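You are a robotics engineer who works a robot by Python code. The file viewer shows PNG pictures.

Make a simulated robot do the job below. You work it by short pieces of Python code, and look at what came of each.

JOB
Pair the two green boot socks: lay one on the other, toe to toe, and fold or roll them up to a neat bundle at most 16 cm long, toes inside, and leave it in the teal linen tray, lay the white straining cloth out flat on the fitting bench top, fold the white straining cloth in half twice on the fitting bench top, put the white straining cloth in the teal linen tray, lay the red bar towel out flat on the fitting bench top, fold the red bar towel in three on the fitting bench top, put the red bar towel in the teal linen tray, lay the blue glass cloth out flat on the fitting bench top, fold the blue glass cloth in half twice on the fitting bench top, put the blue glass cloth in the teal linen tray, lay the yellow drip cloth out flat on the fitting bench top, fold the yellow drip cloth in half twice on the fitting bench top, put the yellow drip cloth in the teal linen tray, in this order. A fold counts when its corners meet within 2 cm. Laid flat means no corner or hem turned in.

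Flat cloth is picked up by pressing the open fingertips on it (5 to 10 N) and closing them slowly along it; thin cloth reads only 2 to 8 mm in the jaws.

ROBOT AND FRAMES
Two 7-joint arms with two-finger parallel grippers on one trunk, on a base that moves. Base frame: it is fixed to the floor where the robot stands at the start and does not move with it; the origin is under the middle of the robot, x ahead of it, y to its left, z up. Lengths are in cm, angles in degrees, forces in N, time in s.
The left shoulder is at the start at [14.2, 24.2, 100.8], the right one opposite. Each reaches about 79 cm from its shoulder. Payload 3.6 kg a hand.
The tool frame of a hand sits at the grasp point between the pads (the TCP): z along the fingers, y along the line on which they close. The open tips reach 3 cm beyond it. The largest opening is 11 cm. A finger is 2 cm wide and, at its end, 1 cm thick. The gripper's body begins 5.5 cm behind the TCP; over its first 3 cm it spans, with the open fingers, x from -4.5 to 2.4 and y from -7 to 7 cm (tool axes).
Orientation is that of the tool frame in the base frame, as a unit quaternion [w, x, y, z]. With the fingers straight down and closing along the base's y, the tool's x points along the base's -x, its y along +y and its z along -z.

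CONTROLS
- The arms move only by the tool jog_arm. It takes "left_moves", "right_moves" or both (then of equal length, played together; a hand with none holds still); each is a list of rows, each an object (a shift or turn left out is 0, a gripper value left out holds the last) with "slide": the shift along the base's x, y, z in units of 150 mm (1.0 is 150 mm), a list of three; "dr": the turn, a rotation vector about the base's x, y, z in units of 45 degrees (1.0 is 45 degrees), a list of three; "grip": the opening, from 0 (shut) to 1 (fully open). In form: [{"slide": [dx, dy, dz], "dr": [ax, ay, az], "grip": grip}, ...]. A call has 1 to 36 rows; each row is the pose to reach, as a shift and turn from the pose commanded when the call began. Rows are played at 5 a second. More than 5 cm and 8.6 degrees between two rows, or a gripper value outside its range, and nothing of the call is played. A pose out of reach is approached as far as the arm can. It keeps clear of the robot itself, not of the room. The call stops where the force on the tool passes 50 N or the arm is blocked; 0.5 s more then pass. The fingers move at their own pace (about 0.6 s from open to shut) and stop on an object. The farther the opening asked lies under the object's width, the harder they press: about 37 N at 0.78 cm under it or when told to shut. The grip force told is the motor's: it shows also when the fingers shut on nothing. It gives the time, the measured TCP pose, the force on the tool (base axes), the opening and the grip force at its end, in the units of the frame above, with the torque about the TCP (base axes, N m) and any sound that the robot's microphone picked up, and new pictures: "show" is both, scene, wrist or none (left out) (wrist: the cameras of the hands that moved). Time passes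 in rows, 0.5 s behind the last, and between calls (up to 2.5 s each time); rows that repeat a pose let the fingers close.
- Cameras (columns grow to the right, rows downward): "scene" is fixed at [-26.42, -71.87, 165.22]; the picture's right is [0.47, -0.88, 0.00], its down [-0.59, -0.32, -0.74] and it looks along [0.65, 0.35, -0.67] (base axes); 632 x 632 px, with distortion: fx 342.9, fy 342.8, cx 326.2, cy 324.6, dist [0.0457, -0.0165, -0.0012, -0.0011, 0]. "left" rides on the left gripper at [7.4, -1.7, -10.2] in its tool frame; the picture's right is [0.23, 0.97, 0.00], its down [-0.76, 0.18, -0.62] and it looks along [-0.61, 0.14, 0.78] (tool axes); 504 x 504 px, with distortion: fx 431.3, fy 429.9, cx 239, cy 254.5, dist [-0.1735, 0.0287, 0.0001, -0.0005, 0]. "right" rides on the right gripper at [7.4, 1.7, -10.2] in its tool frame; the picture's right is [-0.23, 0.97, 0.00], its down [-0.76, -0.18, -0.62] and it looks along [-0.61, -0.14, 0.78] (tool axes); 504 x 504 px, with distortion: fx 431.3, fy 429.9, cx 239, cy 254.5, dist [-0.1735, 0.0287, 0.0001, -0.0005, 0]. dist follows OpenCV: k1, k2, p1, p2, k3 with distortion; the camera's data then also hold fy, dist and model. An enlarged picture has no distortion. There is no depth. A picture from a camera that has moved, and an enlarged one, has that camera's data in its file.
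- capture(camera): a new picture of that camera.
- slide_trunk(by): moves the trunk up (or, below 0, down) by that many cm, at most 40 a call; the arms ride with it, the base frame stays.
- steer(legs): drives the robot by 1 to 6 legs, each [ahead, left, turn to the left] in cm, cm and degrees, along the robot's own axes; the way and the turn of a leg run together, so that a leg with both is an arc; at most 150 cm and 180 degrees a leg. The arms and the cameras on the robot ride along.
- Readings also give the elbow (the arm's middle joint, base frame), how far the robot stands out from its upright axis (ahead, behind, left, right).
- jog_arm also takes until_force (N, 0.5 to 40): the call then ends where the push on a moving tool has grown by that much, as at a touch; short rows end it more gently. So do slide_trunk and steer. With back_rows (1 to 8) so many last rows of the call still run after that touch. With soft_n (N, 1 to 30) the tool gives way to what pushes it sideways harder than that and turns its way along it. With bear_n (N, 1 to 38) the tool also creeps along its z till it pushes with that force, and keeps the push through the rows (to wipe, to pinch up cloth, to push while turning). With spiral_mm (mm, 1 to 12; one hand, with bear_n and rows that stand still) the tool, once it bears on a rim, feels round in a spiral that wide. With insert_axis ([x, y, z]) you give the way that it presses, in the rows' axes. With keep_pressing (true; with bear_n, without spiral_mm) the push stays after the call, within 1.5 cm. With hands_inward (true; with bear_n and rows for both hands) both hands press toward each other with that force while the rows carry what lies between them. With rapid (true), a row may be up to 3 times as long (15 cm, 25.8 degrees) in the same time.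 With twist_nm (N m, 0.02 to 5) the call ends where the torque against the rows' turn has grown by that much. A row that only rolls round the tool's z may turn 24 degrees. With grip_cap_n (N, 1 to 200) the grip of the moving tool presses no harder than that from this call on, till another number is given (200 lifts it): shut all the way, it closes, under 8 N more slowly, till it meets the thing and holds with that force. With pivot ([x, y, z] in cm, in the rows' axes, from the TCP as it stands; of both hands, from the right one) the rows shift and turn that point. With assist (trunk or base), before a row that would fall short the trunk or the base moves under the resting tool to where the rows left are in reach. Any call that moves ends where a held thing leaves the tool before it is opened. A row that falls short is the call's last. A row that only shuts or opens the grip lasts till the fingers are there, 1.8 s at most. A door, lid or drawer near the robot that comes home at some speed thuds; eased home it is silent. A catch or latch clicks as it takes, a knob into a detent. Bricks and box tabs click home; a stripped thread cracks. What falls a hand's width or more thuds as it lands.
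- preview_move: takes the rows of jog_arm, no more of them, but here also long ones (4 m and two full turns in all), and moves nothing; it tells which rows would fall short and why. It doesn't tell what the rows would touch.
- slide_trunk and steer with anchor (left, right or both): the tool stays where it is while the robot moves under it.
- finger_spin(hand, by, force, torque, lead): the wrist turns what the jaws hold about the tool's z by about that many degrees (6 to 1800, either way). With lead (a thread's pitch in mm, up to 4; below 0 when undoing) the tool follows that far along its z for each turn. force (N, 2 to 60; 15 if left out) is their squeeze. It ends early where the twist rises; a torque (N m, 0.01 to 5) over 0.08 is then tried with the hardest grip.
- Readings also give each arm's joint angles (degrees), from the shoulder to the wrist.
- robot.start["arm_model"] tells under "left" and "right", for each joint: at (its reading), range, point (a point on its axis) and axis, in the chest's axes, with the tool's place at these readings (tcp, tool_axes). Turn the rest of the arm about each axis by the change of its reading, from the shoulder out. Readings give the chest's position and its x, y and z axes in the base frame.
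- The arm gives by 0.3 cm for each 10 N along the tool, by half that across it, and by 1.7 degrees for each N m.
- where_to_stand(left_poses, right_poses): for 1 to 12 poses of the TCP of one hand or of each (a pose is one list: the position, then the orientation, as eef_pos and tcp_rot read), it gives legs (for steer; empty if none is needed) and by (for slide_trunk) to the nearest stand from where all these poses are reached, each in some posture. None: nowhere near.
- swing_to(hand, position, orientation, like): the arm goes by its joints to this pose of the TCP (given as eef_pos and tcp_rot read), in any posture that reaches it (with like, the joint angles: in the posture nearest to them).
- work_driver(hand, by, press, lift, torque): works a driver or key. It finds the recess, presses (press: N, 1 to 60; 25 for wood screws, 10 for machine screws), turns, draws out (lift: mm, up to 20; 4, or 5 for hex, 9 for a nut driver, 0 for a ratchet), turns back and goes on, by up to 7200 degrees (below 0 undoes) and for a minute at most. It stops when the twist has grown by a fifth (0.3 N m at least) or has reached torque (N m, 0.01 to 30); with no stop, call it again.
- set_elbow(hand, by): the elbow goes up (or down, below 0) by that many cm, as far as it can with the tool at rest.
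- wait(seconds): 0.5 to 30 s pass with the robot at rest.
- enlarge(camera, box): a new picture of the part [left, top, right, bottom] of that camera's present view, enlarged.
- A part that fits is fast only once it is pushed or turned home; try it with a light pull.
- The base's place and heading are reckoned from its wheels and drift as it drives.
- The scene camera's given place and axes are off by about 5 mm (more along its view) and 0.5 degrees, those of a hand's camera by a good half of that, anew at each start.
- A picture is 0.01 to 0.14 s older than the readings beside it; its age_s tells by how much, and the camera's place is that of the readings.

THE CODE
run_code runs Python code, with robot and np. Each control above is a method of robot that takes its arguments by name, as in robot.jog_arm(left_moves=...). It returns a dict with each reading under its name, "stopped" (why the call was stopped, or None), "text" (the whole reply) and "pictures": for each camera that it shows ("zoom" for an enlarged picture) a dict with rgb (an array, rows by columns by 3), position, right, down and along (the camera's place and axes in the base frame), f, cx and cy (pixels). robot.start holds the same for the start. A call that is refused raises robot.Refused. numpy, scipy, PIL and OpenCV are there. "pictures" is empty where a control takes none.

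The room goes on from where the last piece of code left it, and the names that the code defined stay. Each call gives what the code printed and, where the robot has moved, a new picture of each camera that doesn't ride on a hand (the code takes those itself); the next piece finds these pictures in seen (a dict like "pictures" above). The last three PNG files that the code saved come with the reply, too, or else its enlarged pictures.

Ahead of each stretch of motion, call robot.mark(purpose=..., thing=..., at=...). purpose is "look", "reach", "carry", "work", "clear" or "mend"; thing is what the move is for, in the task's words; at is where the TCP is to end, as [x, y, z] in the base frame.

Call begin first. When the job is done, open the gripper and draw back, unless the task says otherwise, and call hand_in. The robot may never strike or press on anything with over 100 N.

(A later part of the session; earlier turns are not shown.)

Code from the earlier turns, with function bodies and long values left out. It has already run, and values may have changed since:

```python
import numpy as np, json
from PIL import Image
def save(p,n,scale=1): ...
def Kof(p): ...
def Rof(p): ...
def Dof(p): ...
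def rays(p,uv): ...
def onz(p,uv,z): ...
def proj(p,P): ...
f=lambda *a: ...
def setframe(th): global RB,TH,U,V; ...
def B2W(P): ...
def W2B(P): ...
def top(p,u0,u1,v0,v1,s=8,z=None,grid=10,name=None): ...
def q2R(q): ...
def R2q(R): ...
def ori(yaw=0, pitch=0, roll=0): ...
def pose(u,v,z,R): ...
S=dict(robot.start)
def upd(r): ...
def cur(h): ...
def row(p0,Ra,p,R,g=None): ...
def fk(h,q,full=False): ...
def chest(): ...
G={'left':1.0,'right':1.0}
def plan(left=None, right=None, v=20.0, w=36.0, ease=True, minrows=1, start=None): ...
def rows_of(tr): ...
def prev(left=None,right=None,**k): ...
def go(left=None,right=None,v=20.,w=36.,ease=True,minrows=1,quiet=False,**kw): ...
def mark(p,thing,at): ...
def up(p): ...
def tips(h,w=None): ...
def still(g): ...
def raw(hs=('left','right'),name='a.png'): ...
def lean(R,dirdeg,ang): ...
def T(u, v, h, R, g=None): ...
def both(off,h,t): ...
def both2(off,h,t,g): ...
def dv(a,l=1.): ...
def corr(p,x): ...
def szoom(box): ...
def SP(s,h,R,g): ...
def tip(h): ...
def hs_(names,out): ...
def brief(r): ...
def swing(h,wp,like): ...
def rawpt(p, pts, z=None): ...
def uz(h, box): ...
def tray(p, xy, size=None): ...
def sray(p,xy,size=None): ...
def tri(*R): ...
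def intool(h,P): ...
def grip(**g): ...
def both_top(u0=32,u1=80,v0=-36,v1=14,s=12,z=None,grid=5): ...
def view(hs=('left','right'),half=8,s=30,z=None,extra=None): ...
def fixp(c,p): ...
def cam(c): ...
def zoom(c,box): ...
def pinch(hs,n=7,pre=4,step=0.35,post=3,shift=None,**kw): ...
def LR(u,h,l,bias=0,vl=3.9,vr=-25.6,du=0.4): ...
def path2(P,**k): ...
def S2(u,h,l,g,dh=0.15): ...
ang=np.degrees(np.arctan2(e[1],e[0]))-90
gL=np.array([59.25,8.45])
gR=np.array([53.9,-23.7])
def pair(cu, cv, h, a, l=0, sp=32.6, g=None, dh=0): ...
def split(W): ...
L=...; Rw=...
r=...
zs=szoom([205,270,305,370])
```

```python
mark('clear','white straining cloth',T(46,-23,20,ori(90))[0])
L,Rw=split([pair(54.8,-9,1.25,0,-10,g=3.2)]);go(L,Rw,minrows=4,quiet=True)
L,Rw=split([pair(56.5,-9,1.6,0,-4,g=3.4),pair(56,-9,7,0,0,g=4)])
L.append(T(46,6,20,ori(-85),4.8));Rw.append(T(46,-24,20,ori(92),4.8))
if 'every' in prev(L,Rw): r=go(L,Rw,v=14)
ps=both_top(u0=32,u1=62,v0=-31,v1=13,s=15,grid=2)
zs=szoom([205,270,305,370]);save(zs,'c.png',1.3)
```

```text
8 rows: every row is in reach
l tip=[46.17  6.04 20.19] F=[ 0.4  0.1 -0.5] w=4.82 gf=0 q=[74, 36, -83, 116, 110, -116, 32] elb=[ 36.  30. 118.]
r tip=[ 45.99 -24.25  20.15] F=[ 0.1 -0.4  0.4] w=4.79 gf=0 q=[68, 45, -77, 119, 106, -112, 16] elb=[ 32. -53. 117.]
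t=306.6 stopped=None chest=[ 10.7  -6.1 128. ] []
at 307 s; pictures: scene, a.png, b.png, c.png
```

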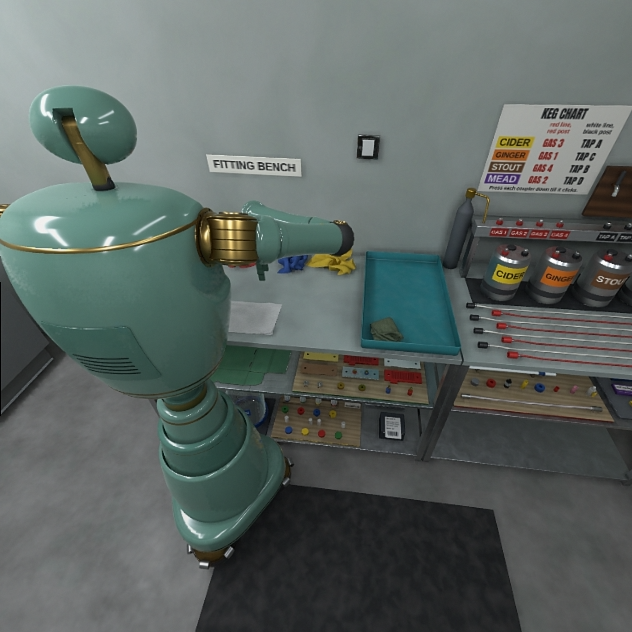

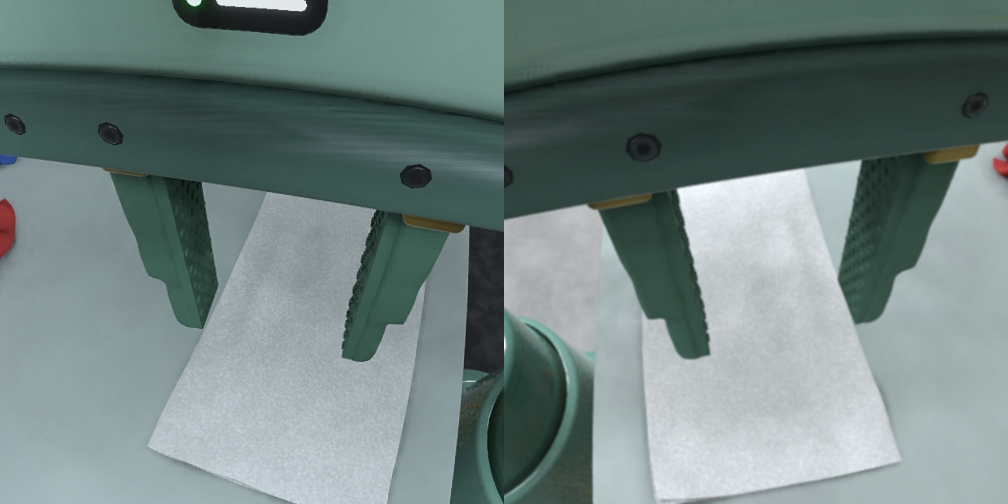

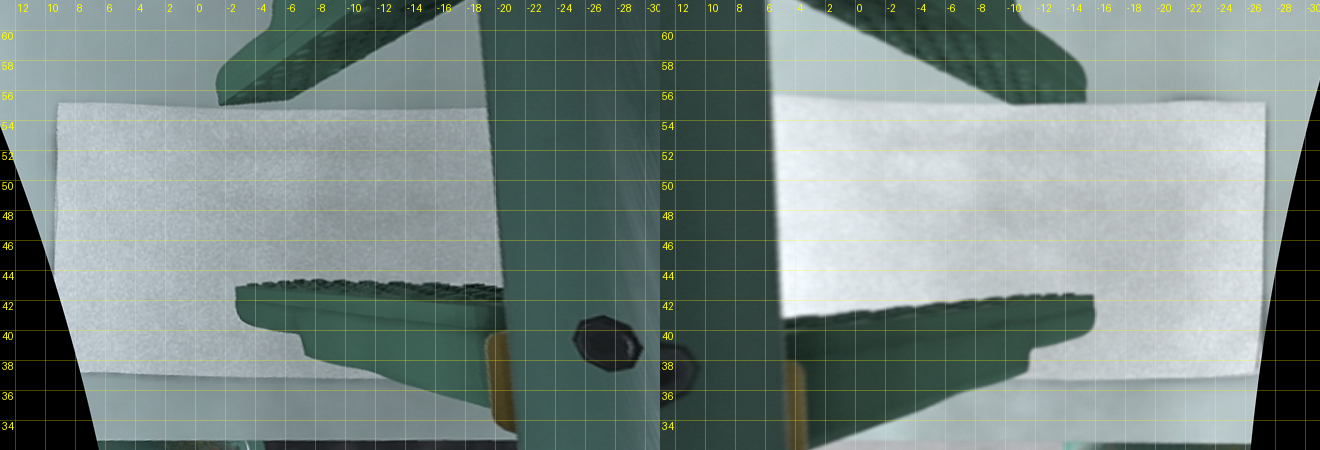

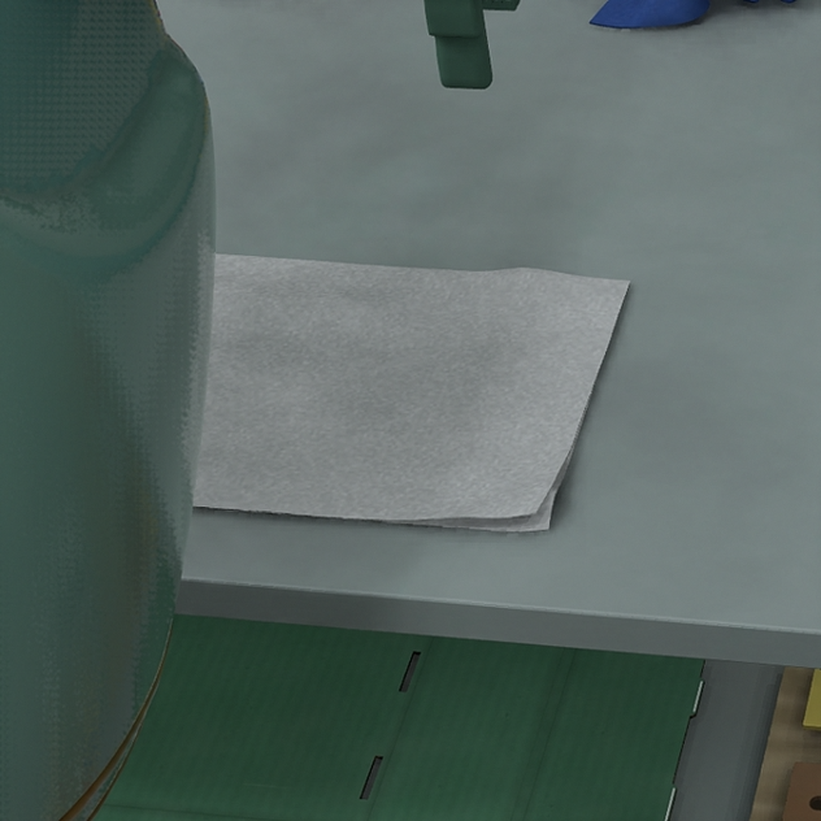

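```python
def pair(cu,cv,h,a,l=0,sp=32.6,g=None,dh=0,toe=0):
    e=dv(90+a,sp/2)
    return T(cu+e[0],cv+e[1],h,lean(ori(-90+a,toe),a,l),g),T(cu-e[0],cv-e[1],h+dh,lean(ori(90+a,toe),a,l),g)
W=[pair(46,-9,17,30,sp=25,toe=2),pair(46,-9,11,60,sp=19,toe=4),pair(46,-8.9,3,89,sp=14.4,toe=4)]
L,Rw=split(W)
mark('reach','white straining cloth, middle of the strip',Rw[-1][0])
if 'every' in prev(L,Rw): r=go(L,Rw,v=15)
ps=view();zs=szoom([190,220,320,350]);save(zs,'c.png',1.3)
```

```text
14 rows: every row is in reach
l tip=[38.73 -8.85  2.89] F=[-0.1  0.4  0.2] w=4.82 gf=0 q=[50, 10, -93, 95, 73, -104, 121] elb=[ 33.  16. 106.]
r tip=[53.39 -8.96  2.82] F=[-0.7 -0.1 -0.9] w=4.79 gf=0 q=[55, 3, -76, 59, 83, -96, -96] elb=[ 35. -33. 108.]
t=310.6 stopped=None chest=[ 10.5  -6.  128.2] []
at 311 s; pictures: scene, a.png, b.png, c.png
```

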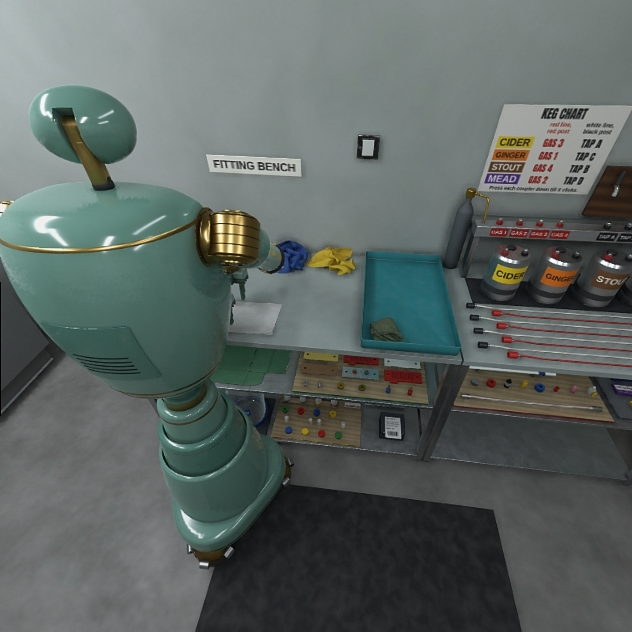

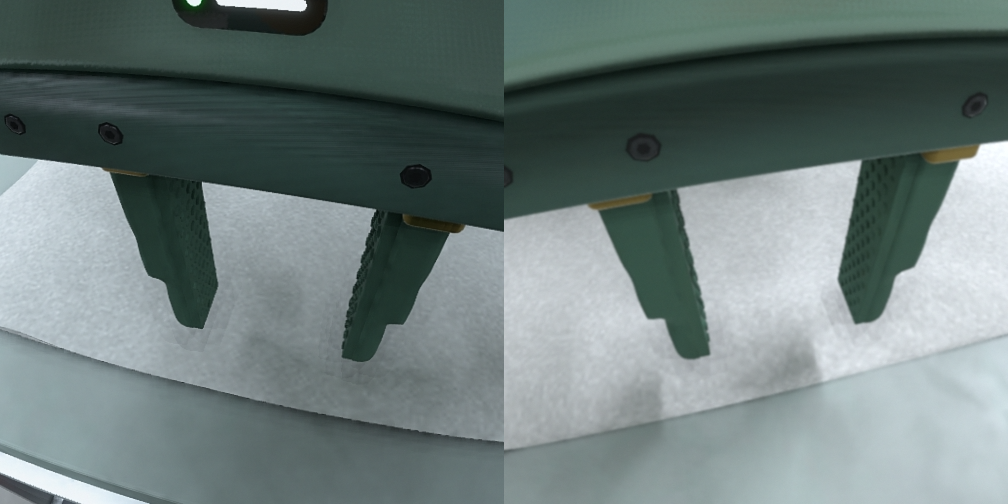

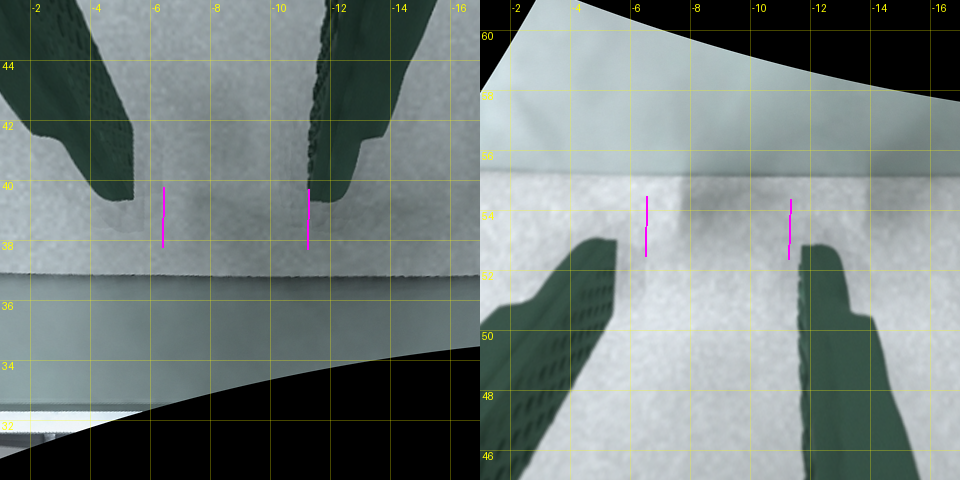

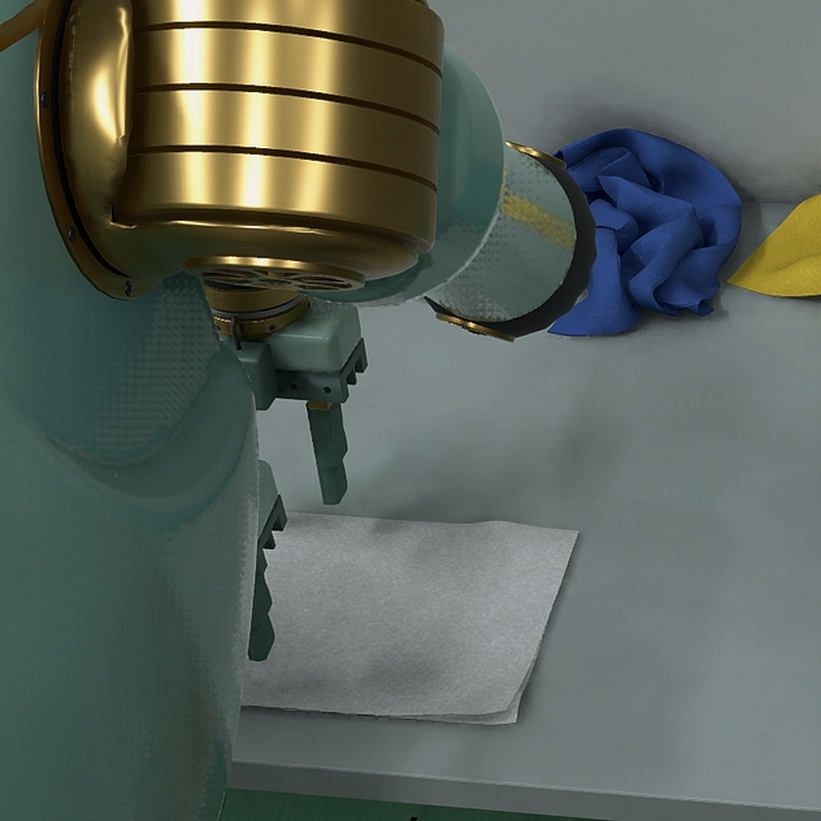

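```python
L,Rw=split([pair(46,-8.9,0.7,89,sp=14.6,toe=4)]);go(L,Rw,v=6,minrows=3,quiet=True)
mark('work','fold the white straining cloth in half again',T(53,-16,1,ori(90))[0])
def pinch2(hs,**k):
    r=pinch(hs,**k)
    if r['stopped'] and 'left the tool' in r['stopped']:
        r=upd(robot.jog_arm(**{h+'_moves':[still(0)]*3 for h in hs},bear_n=5));brief(r)
        for h in hs:G[h]=0.
    return r
r=pinch2(('left','right'),pre=5,step=0.6,post=2)
ps=raw()
```

```text
l tip=[38.77 -9.    0.18] F=[-0.5  1.6 10.1] w=0.23 gf=36 q=[48, 9, -94, 89, 69, -99, 116] elb=[ 32.  17. 104.]
r tip=[53.31 -9.23  0.05] F=[-3.2  0.2  6.2] w=0.28 gf=34 q=[54, 1, -76, 52, 80, -91, -102] elb=[ 35. -32. 108.]
t=314.9 stopped=None chest=[ 10.7  -6.  128.1] ['left_mean force: [1.36, 0.84, 6.43]', 'right_mean force: [-3.11, -0.68, 8.42]']
at 315 s; pictures: scene, a.png
```

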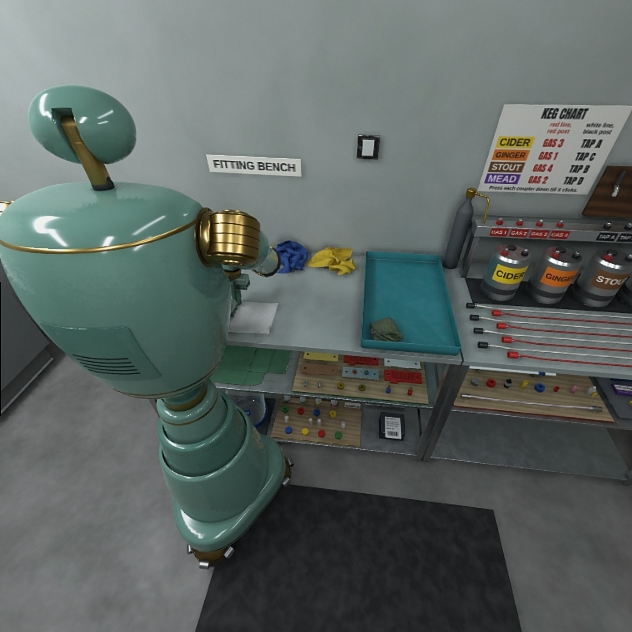

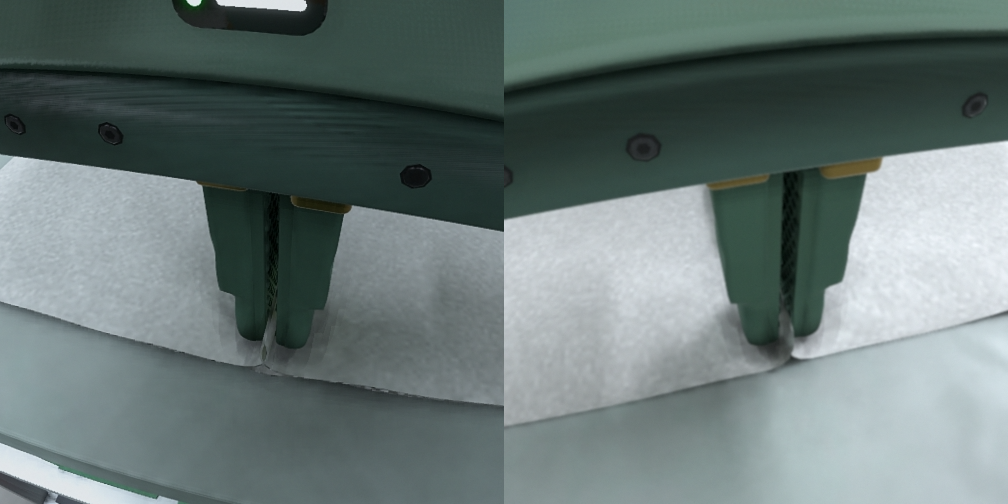

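```python
k=dict(sp=14.6,toe=4)
L,Rw=split([pair(46,-9.1,7,89,**k),pair(46,-9.1,16.5,87,**k),pair(45,-9.5,19.5,50,**k),pair(42,-10,19.5,5,**k)])
if 'every' in prev(L,Rw): r=go(L,Rw,v=11)
ps=raw();zs=szoom([200,240,300,340]);save(zs,'c.png',1.3)
L,Rw=split([pair(34,-10,19.5,0,-6,**k),pair(29.8,-10,17,0,-12,**k),pair(29.8,-10,11.5,0,-14,**k),pair(36,-11,8,0,-16,**k),pair(45,-14,4,0,-18,**k),pair(53.5,-17,1.2,0,-18,**k)])
prev(L,Rw)
```

```text
17 rows: every row is in reach
l tip=[41.39 -2.47 19.11] F=[-0.8 -0.3  1.1] w=0.23 gf=36 q=[64, 23, -78, 119, 105, -124, 48] elb=[ 37.  24. 113.]
r tip=[ 42.59 -16.83  19.54] F=[-0.1  0.8 -1.1] w=0.28 gf=34 q=[69, 36, -83, 122, 103, -108, 23] elb=[ 35. -50. 116.]
t=320.8 stopped=None chest=[ 10.6  -6.1 128.4] []
13 rows: left hand would fall short: row 12, 13 (row 12: the arm is stretched; short by 0.4 cm and 0.0 degrees; the last pose is in reach with the trunk moved by -10.0 cm; with assist the robot looks for a place from which the rows are in reach)
at 321 s; pictures: scene, a.png, c.png
```

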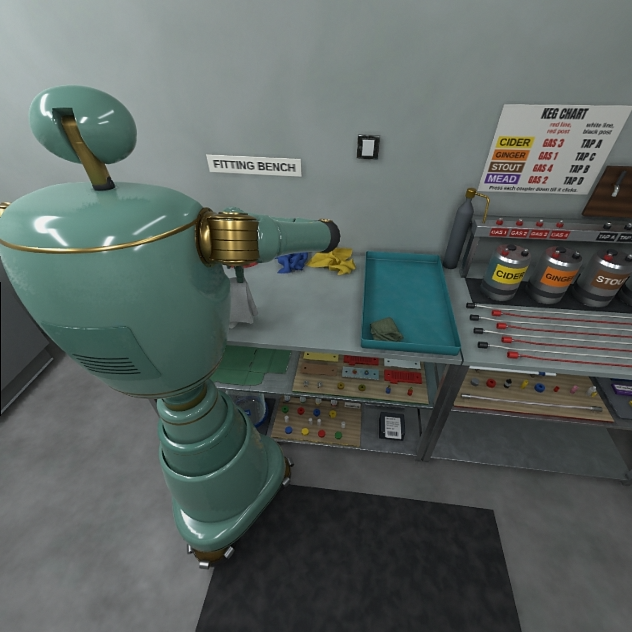

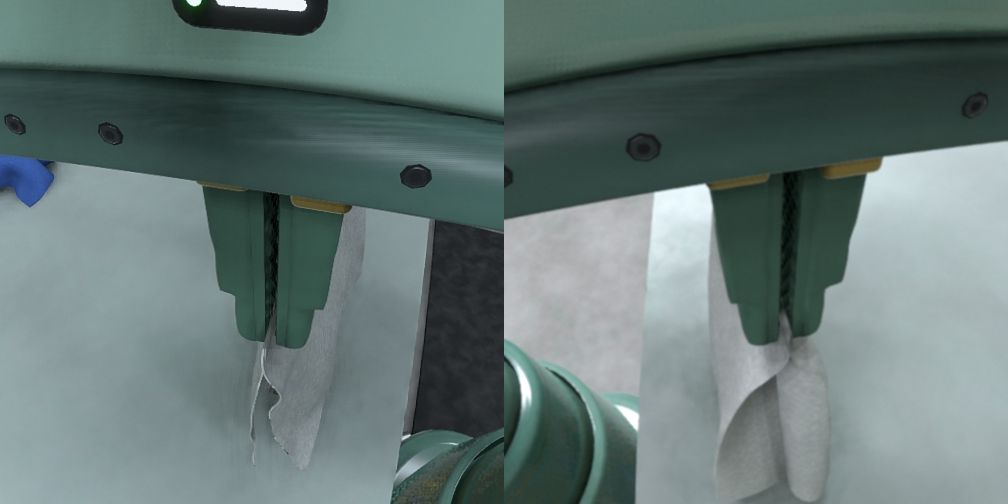

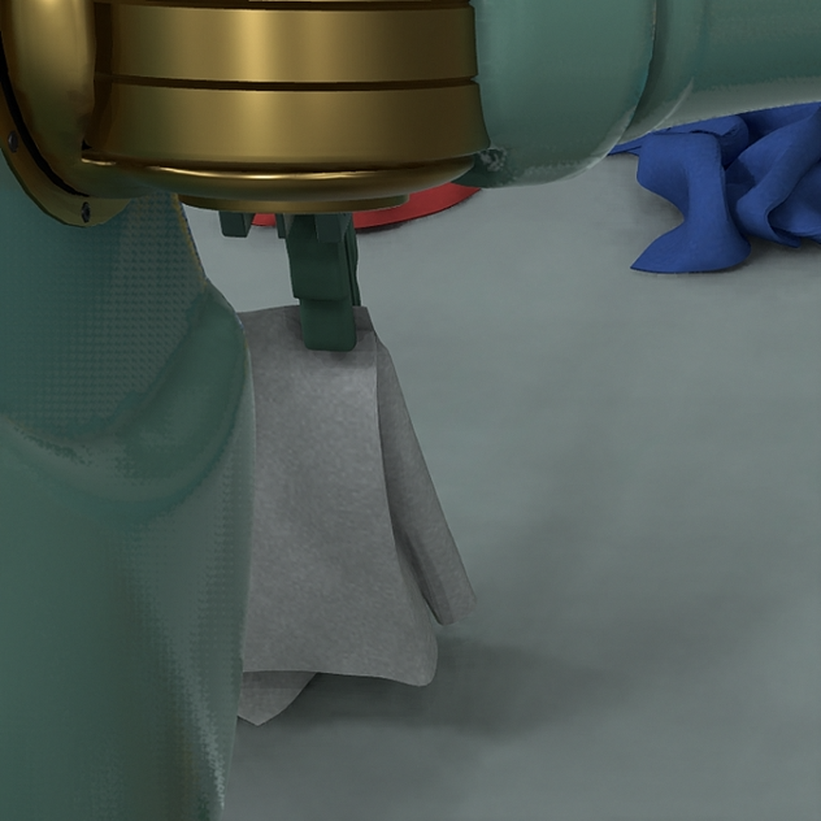

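```python
mark('mend','white straining cloth',T(52,-17,1,ori(90))[0])
L,Rw=split([pair(35,-10,23,0,-6,**k),pair(29.8,-10,21,0,-12,**k),pair(29.8,-10,14,0,-14,**k),pair(37,-10,8,0,-16,**k),pair(46,-10,4,0,-14,**k),pair(55,-10,1.2,0,-10,**k)])
if 'every' in prev(L,Rw): r=go(L,Rw,v=12)
ps=raw();zs=szoom([200,270,280,350]);save(zs,'c.png',1.3)
```

```text
14 rows: every row is in reach
l tip=[55.05 -2.98  1.26] F=[-0.3 -0.2  0.1] w=0.23 gf=36 q=[55, 0, -66, 44, 85, -97, -21] elb=[ 35.  12. 109.]
r tip=[ 55.05 -17.34   1.05] F=[-0.6 -0.3  1.1] w=0.29 gf=35 q=[57, 13, -78, 54, 95, -89, -24] elb=[ 36. -38. 109.]
t=326.9 stopped=None chest=[ 10.6  -6.1 128.4] []
at 327 s; pictures: scene, a.png, c.png
```

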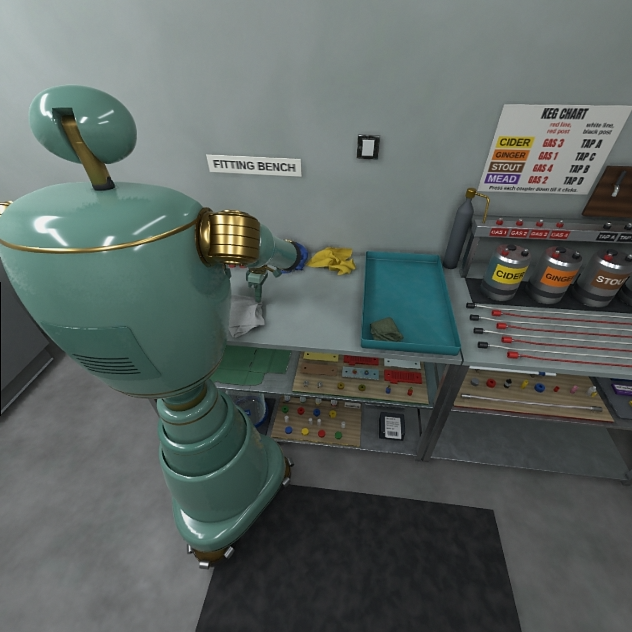

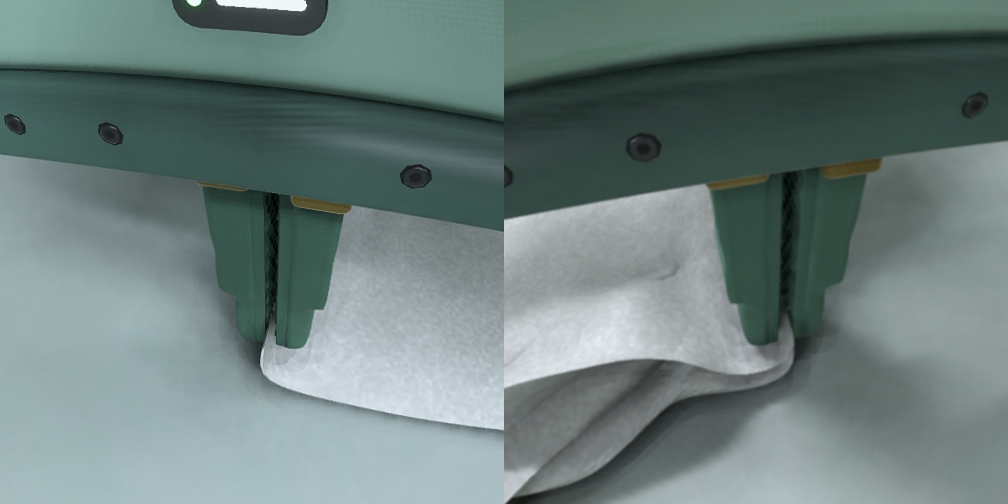

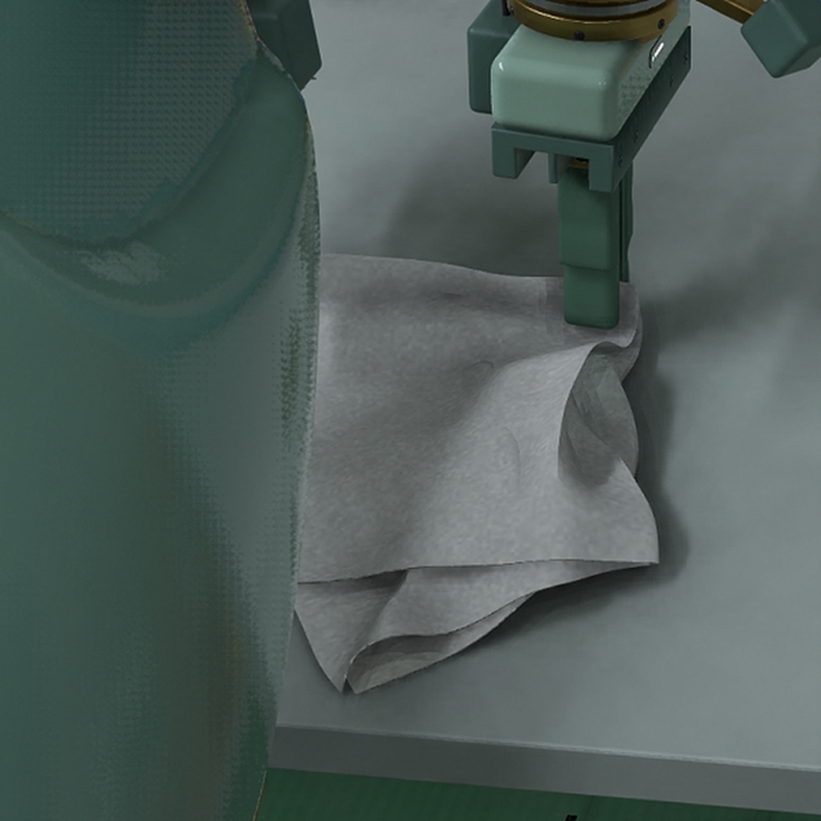

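```python
L,Rw=split([pair(55.5,-10,1.6,0,-6,g=3.2,**k)]);go(L,Rw,minrows=3,quiet=True)
L=[T(55,-2,6,ori(-90,3),3.6),T(42,-1,9,ori(-90),4.4)];Rw=[T(55,-18.5,6,ori(90,3),3.6),T(53,-32,17,ori(90,25),3.8)]
if 'every' in prev(L,Rw): r=go(L,Rw,v=16)
ps=view(('left',),half=10,s=28)
```

```text
7 rows: every row is in reach
l tip=[42.   -0.72  8.74] F=[-0.4  0.1 -0.4] w=4.39 gf=0 q=[49, 23, -78, 107, 87, -118, 27] elb=[ 32.  24. 106.]
r tip=[ 52.89 -32.08  16.96] F=[ 0.6 -0.8  0.5] w=3.69 gf=0 q=[53, 57, -62, 96, 114, -82, -37] elb=[ 26. -58. 116.]
t=331.5 stopped=None chest=[ 10.6  -6.1 128.4] []
at 331 s; pictures: scene, t.png, a.png, b.png
```

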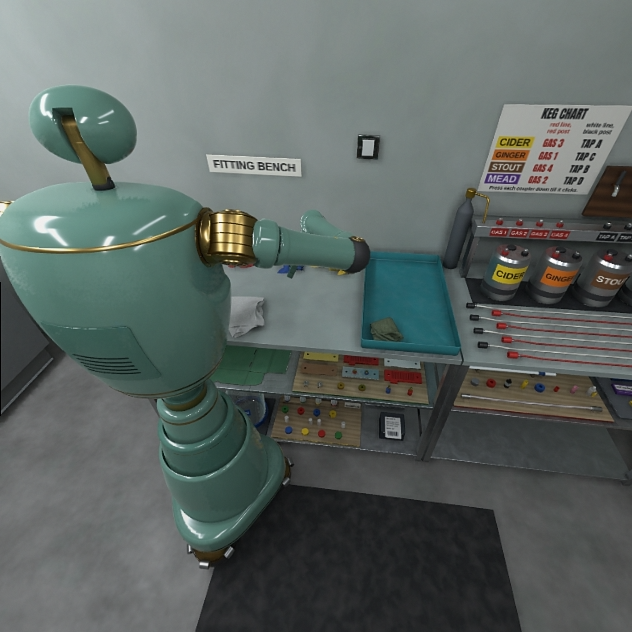

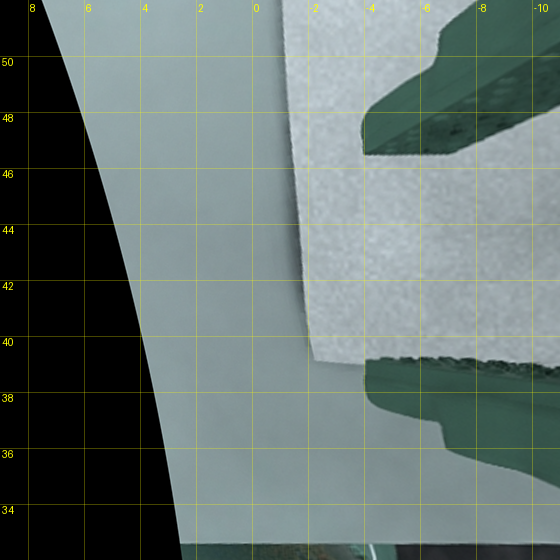

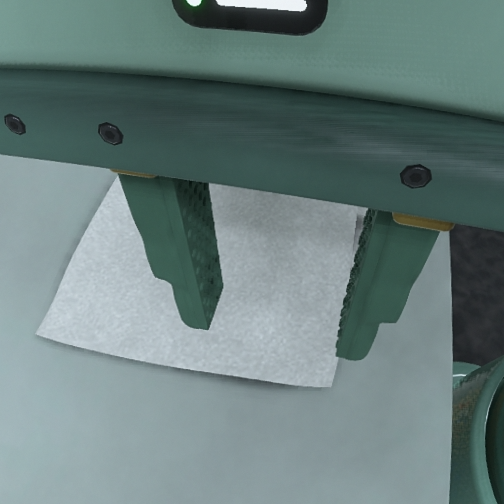

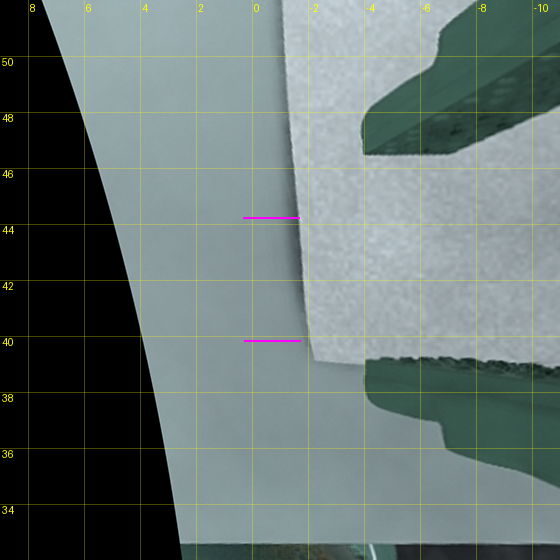

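```python
mark('mend','white straining cloth corner',T(41.9,-3.6,0.2,ori(-87))[0])
go([T(41.9,-3.6,0.8,ori(-87))],None,v=12,quiet=True)
r=pinch2(('left',),pre=4,step=0.6,post=2)
L=[T(43,-3,8,ori(-88)),T(50,-1,25,ori(-90)),T(56,0,47,ori(-90,15))];Rw=[T(53,-32,18,ori(90,30)),T(54,-32,19,ori(90,45)),T(55,-32,20,ori(90,62))]
mark('mend','lay out the white straining cloth',L[-1][0])
if r['left_gripper_width']>0.1 and 'every' in prev(L,Rw): r=go(L,Rw,v=15)
robot.wait(seconds=1)
ps=raw();zs=szoom([180,160,320,300]);save(zs,'c.png',1.3)
```

```text
l tip=[41.99 -3.8   0.03] F=[-0.9  0.6  8.4] w=0.01 gf=23 q=[41, 15, -78, 90, 70, -104, 17] elb=[ 29.  20. 103.]
r tip=[ 52.89 -32.17  17.01] F=[ 0.2 -0.1  0.1] w=3.69 gf=0 q=[53, 57, -62, 96, 114, -82, -37] elb=[ 26. -58. 116.]
t=337.4 stopped=None chest=[ 10.5  -6.  128.2] ['left_mean force: [0.39, 0.55, 7.51]', 'right_mean force: [-0.2, -0.14, -0.08]']
at 338 s; pictures: scene, a.png, c.png
```

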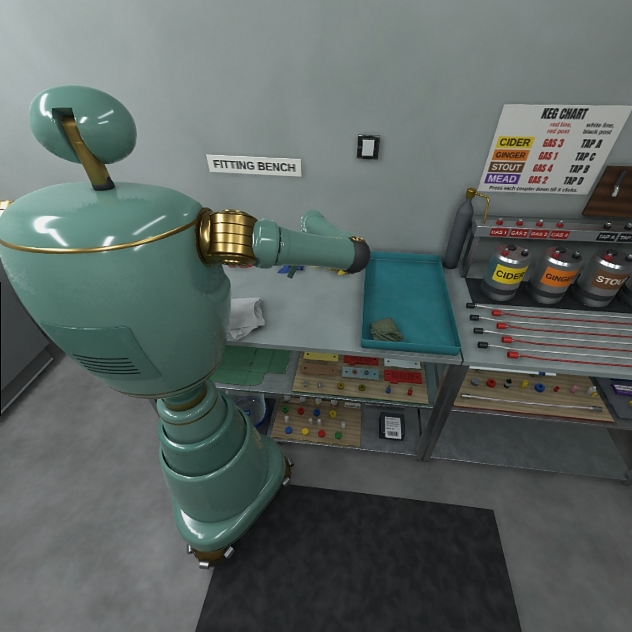

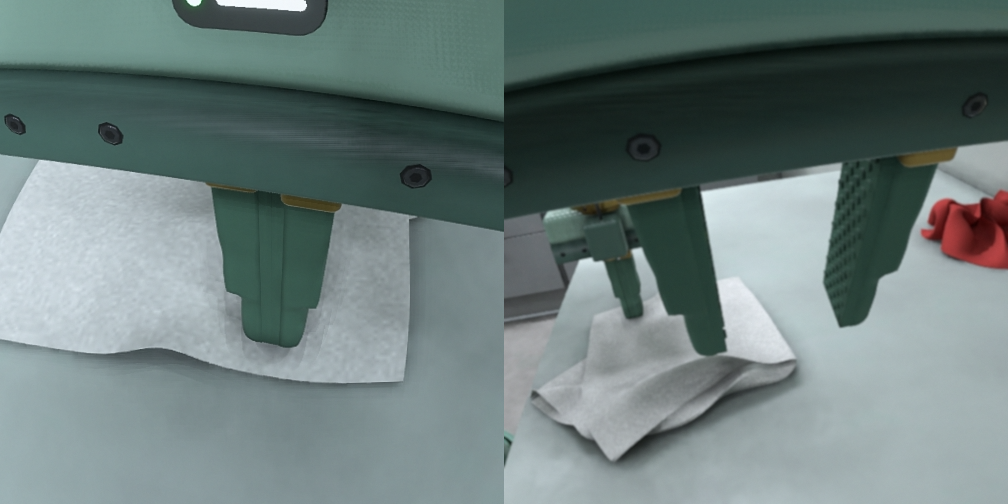

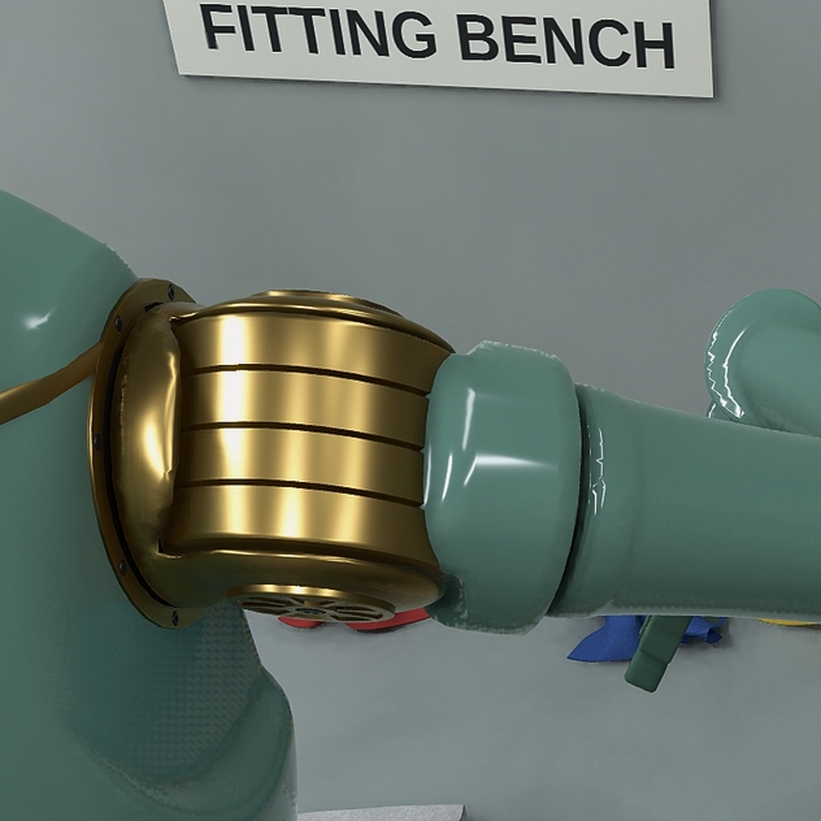

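```python
c=rawpt(ps['left'],[403,381,410,220,160,350],76.25);print(c)
def tq(h): return cur(h)[1].inv().apply(np.array(S[h+'_torque'])).round(3)
cu,cv=c[0][0]+0.6+2.6,c[0][1]-1.7
go([T(41.8,-3.8,1.5,ori(-87),2),T(cu,cv,1.5,ori(-87),5.2),T(cu,cv,0.6,ori(-87),5.2)],None,v=5,minrows=5,quiet=True)
r=upd(robot.jog_arm(left_moves=[still(G['left'])]*5,bear_n=9));brief(r);print(tq('left'),(RB.T@cur('left')[1].as_matrix()).round(3))
ps=view(('left',),half=8,s=30)
```

```text
[[37.31 -2.5  76.25]
 [37.65 -9.69 76.25]
 [45.26 -1.39 76.25]]
l tip=[40.53 -4.12  0.07] F=[-1.7  1.6  9.1] w=5.19 gf=0 q=[40, 15, -79, 92, 69, -105, 20] elb=[ 29.  20. 103.]
r tip=[ 52.84 -32.09  16.96] F=[ 0.1 -0.6 -0.6] w=3.69 gf=0 q=[53, 57, -62, 96, 114, -82, -37] elb=[ 26. -59. 116.]
t=341.0 stopped=None chest=[ 10.6  -6.1 128.2] ['left_mean force: [-1.0, 0.77, 5.73]', 'right_mean force: [-0.02, 0.06, 0.2]']
[-0.28  0.11 -0.04] [[-0.05  1.    0.  ]
 [ 1.    0.05  0.  ]
 [ 0.    0.   -1.  ]]
at 341 s; pictures: scene, t.png, a.png, b.png
```

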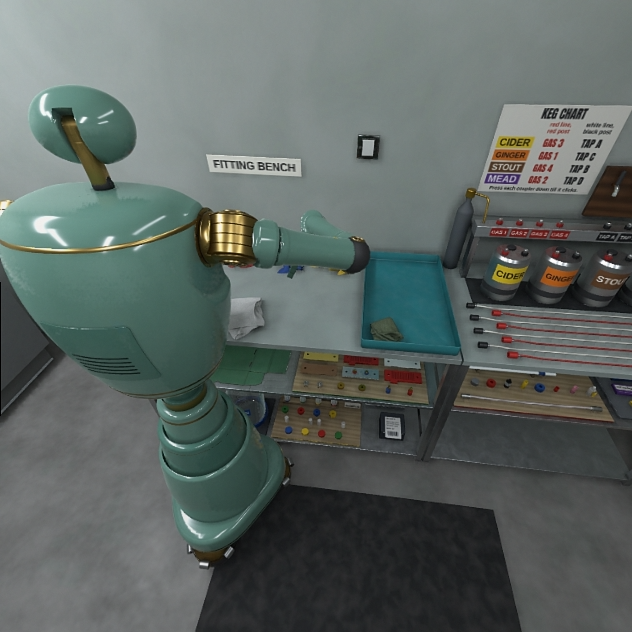

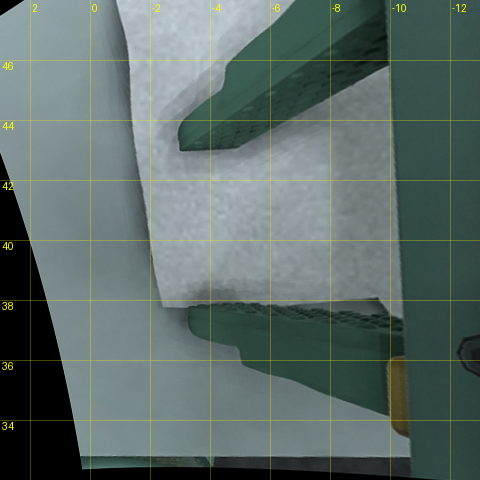

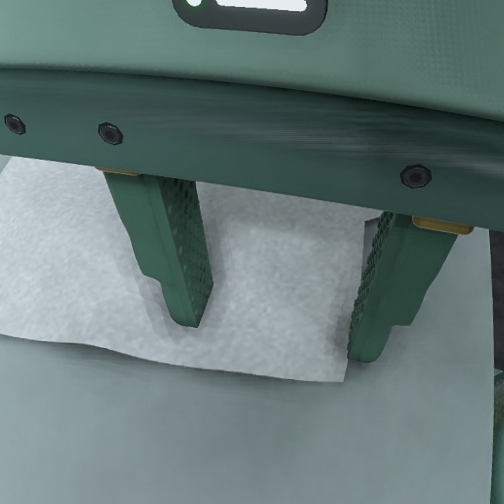

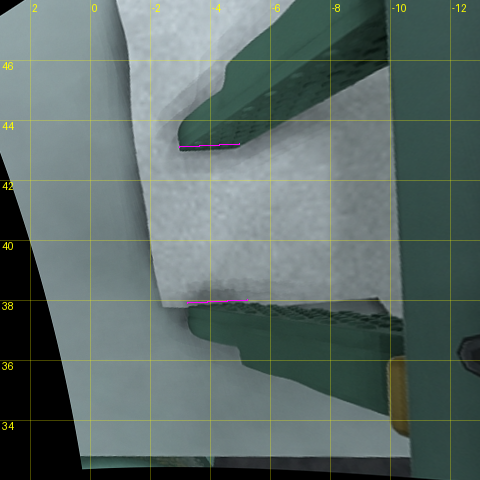

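```python
def cop(h):
    R=cur(h)[1].inv();F=R.apply(np.array(S[h+'_contact_force']));M=R.apply(np.array(S[h+'_torque']))
    n=-F[2]
    return (round(float(-(M[0]*100+3*F[1])/max(n,1)),2),round(float(n),1))
t=tip('left');Rq=lean(ori(-87),3,1.8)
go([T(t[0]+0.1,t[1],0.8,Rq),T(t[0]+0.7,t[1],0.6,Rq)],None,v=4,minrows=3,quiet=True)
r=upd(robot.jog_arm(left_moves=[still(G['left'])]*5,bear_n=9));brief(r);print(cop('left'))
ps=raw(('left',))
```

```text
l tip=[41.18 -4.14  0.15] F=[-0.8  0.9  7.8] w=5.20 gf=0 q=[40, 15, -79, 91, 68, -104, 19] elb=[ 29.  20. 103.]
r tip=[ 52.93 -32.14  16.96] F=[-0.1 -0.8 -0.3] w=3.69 gf=0 q=[53, 57, -62, 96, 114, -82, -37] elb=[ 26. -58. 116.]
t=343.1 stopped=None chest=[ 10.5  -6.  128.2] ['left_mean force: [-0.51, 0.87, 7.83]', 'right_mean force: [0.41, 0.06, 0.04]']
(-0.81, 7.8)
at 343 s; pictures: scene, a.png
```

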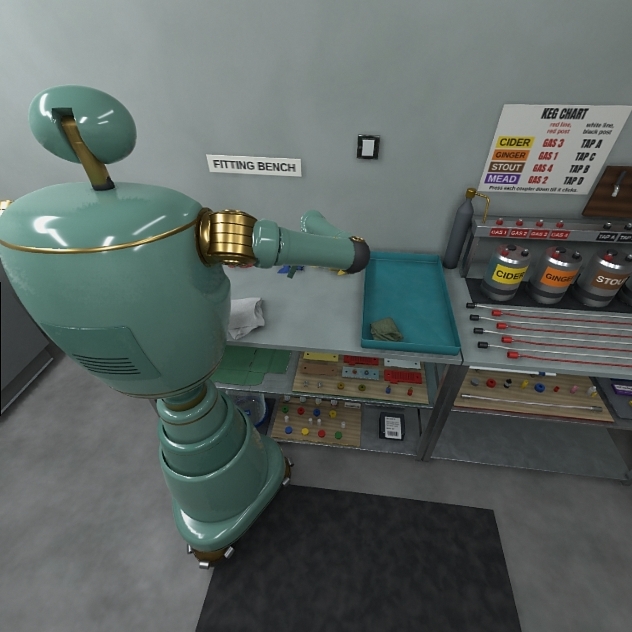

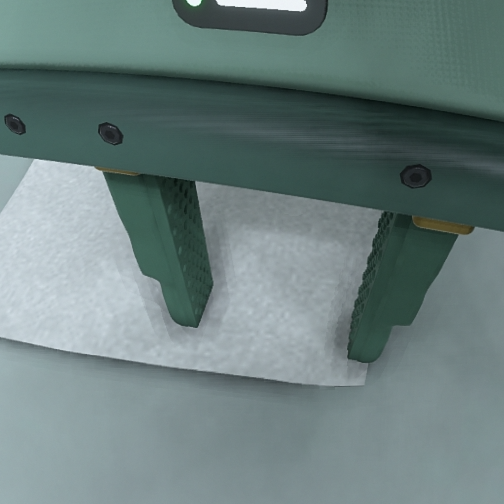

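```python
r=pinch2(('left',),n=9,pre=1,step=0.5,post=2)
p1=raw(('left',),'b.png')
L=[T(43,-3,8,ori(-88)),T(50,-1,25,ori(-90)),T(56,0,47,ori(-90,15))];Rw=[T(53,-32,18,ori(90,30)),T(54,-32,19,ori(90,45)),T(55,-32,20,ori(90,62))]
if r['left_gripper_width']>0.1 and 'every' in prev(L,Rw): r=go(L,Rw,v=15)
ps=raw();zs=szoom([180,160,320,300]);save(zs,'c.png',1.3)
```

```text
l tip=[41.14 -4.16  0.15] F=[-1.1 -0.3  9.9] w=0.21 gf=37 q=[40, 15, -79, 92, 68, -104, 19] elb=[ 29.  20. 103.]
r tip=[ 52.94 -32.15  16.99] F=[ 0.6 -0.3  0.2] w=3.69 gf=0 q=[53, 57, -62, 96, 114, -82, -37] elb=[ 26. -59. 116.]
t=348.4 stopped=None chest=[ 10.5  -6.  128.2] ['left_mean force: [-0.42, -0.96, 8.12]', 'right_mean force: [-0.01, -0.12, -0.11]']
14 rows: every row is in reach
l tip=[56.08  0.07 46.38] F=[1.4 0.1 0. ] w=0.21 gf=37 q=[98, 22, -64, 86, 146, -133, 26] elb=[ 40.  24. 131.]
r tip=[ 54.96 -31.97  19.93] F=[-0.4  0.3  0.3] w=3.69 gf=0 q=[42, 51, -46, 70, 154, -91, -69] elb=[ 25. -57. 112.]
t=353.1 stopped=None chest=[ 10.6  -6.1 128.3] []
at 354 s; pictures: scene, b.png, a.png, c.png
```

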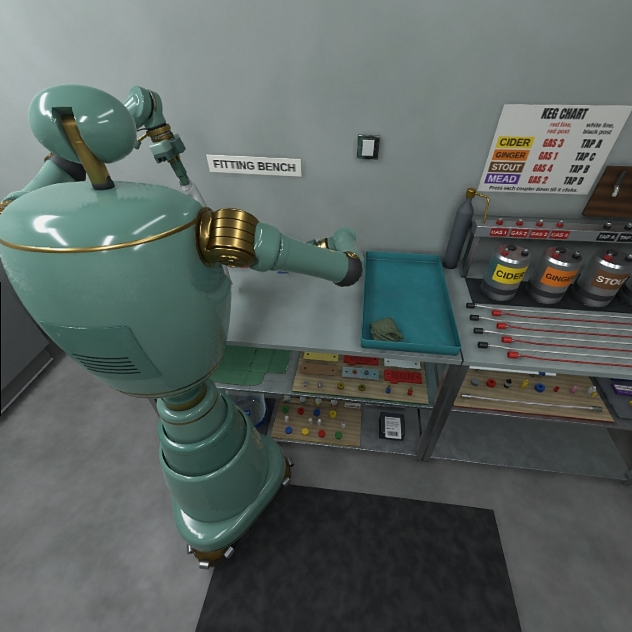

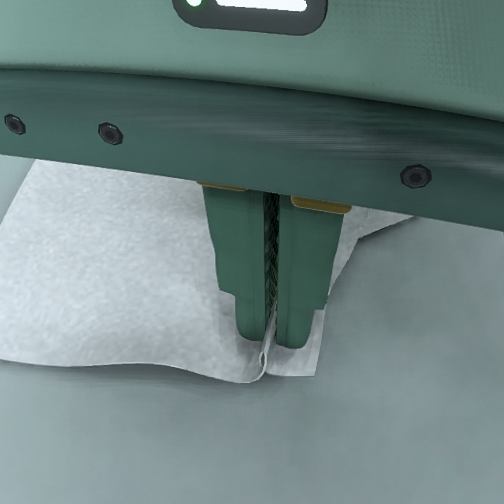

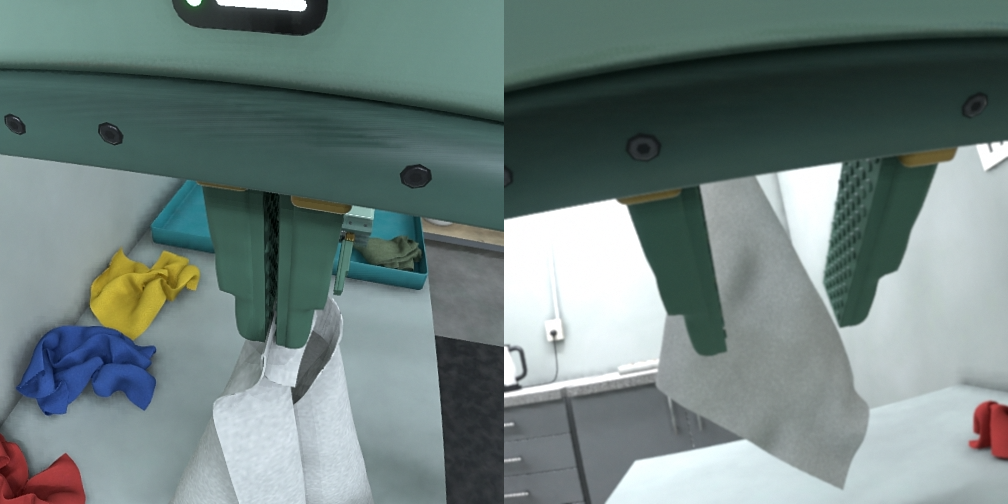

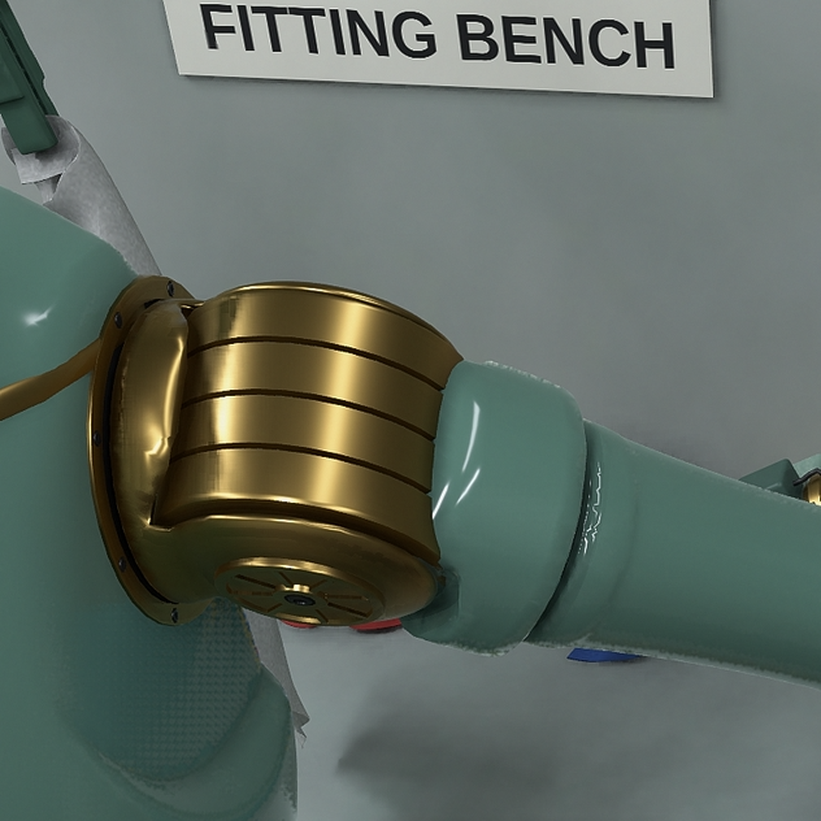

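```python
L=[T(60,-8,47,ori(-35,15)),T(62,-14,47,ori(20,15))];Rw=[T(53,-34,21,ori(72,66)),T(52,-35,22,ori(55,68))]
mark('reach','second corner of the white straining cloth',[58,-22,94])
if 'every' in prev(L,Rw): r=go(L,Rw,v=15,w=30)
robot.wait(seconds=1.5)
ps=raw();zs=szoom([200,180,320,300]);save(zs,'c.png',1.5);zr=uz('right',[80,250,334,504]);Image.fromarray(up(zr)).resize((900,900),Image.LANCZOS).save('b.png')
```

```text
17 rows: every row is in reach
l tip=[ 61.87 -13.92  47.12] F=[-0.6  0.8  0.4] w=0.21 gf=37 q=[116, -16, -92, 43, 135, -120, 118] elb=[ 38.   3. 138.]
r tip=[ 52.04 -34.98  21.98] F=[-0.1  0.7 -0.6] w=3.69 gf=0 q=[4, 69, -26, 104, 152, -35, -83] elb=[ 13. -62. 116.]
t=359.1 stopped=None chest=[ 10.4  -6.1 128.7] []
at 361 s; pictures: scene, a.png, c.png, b.png
```

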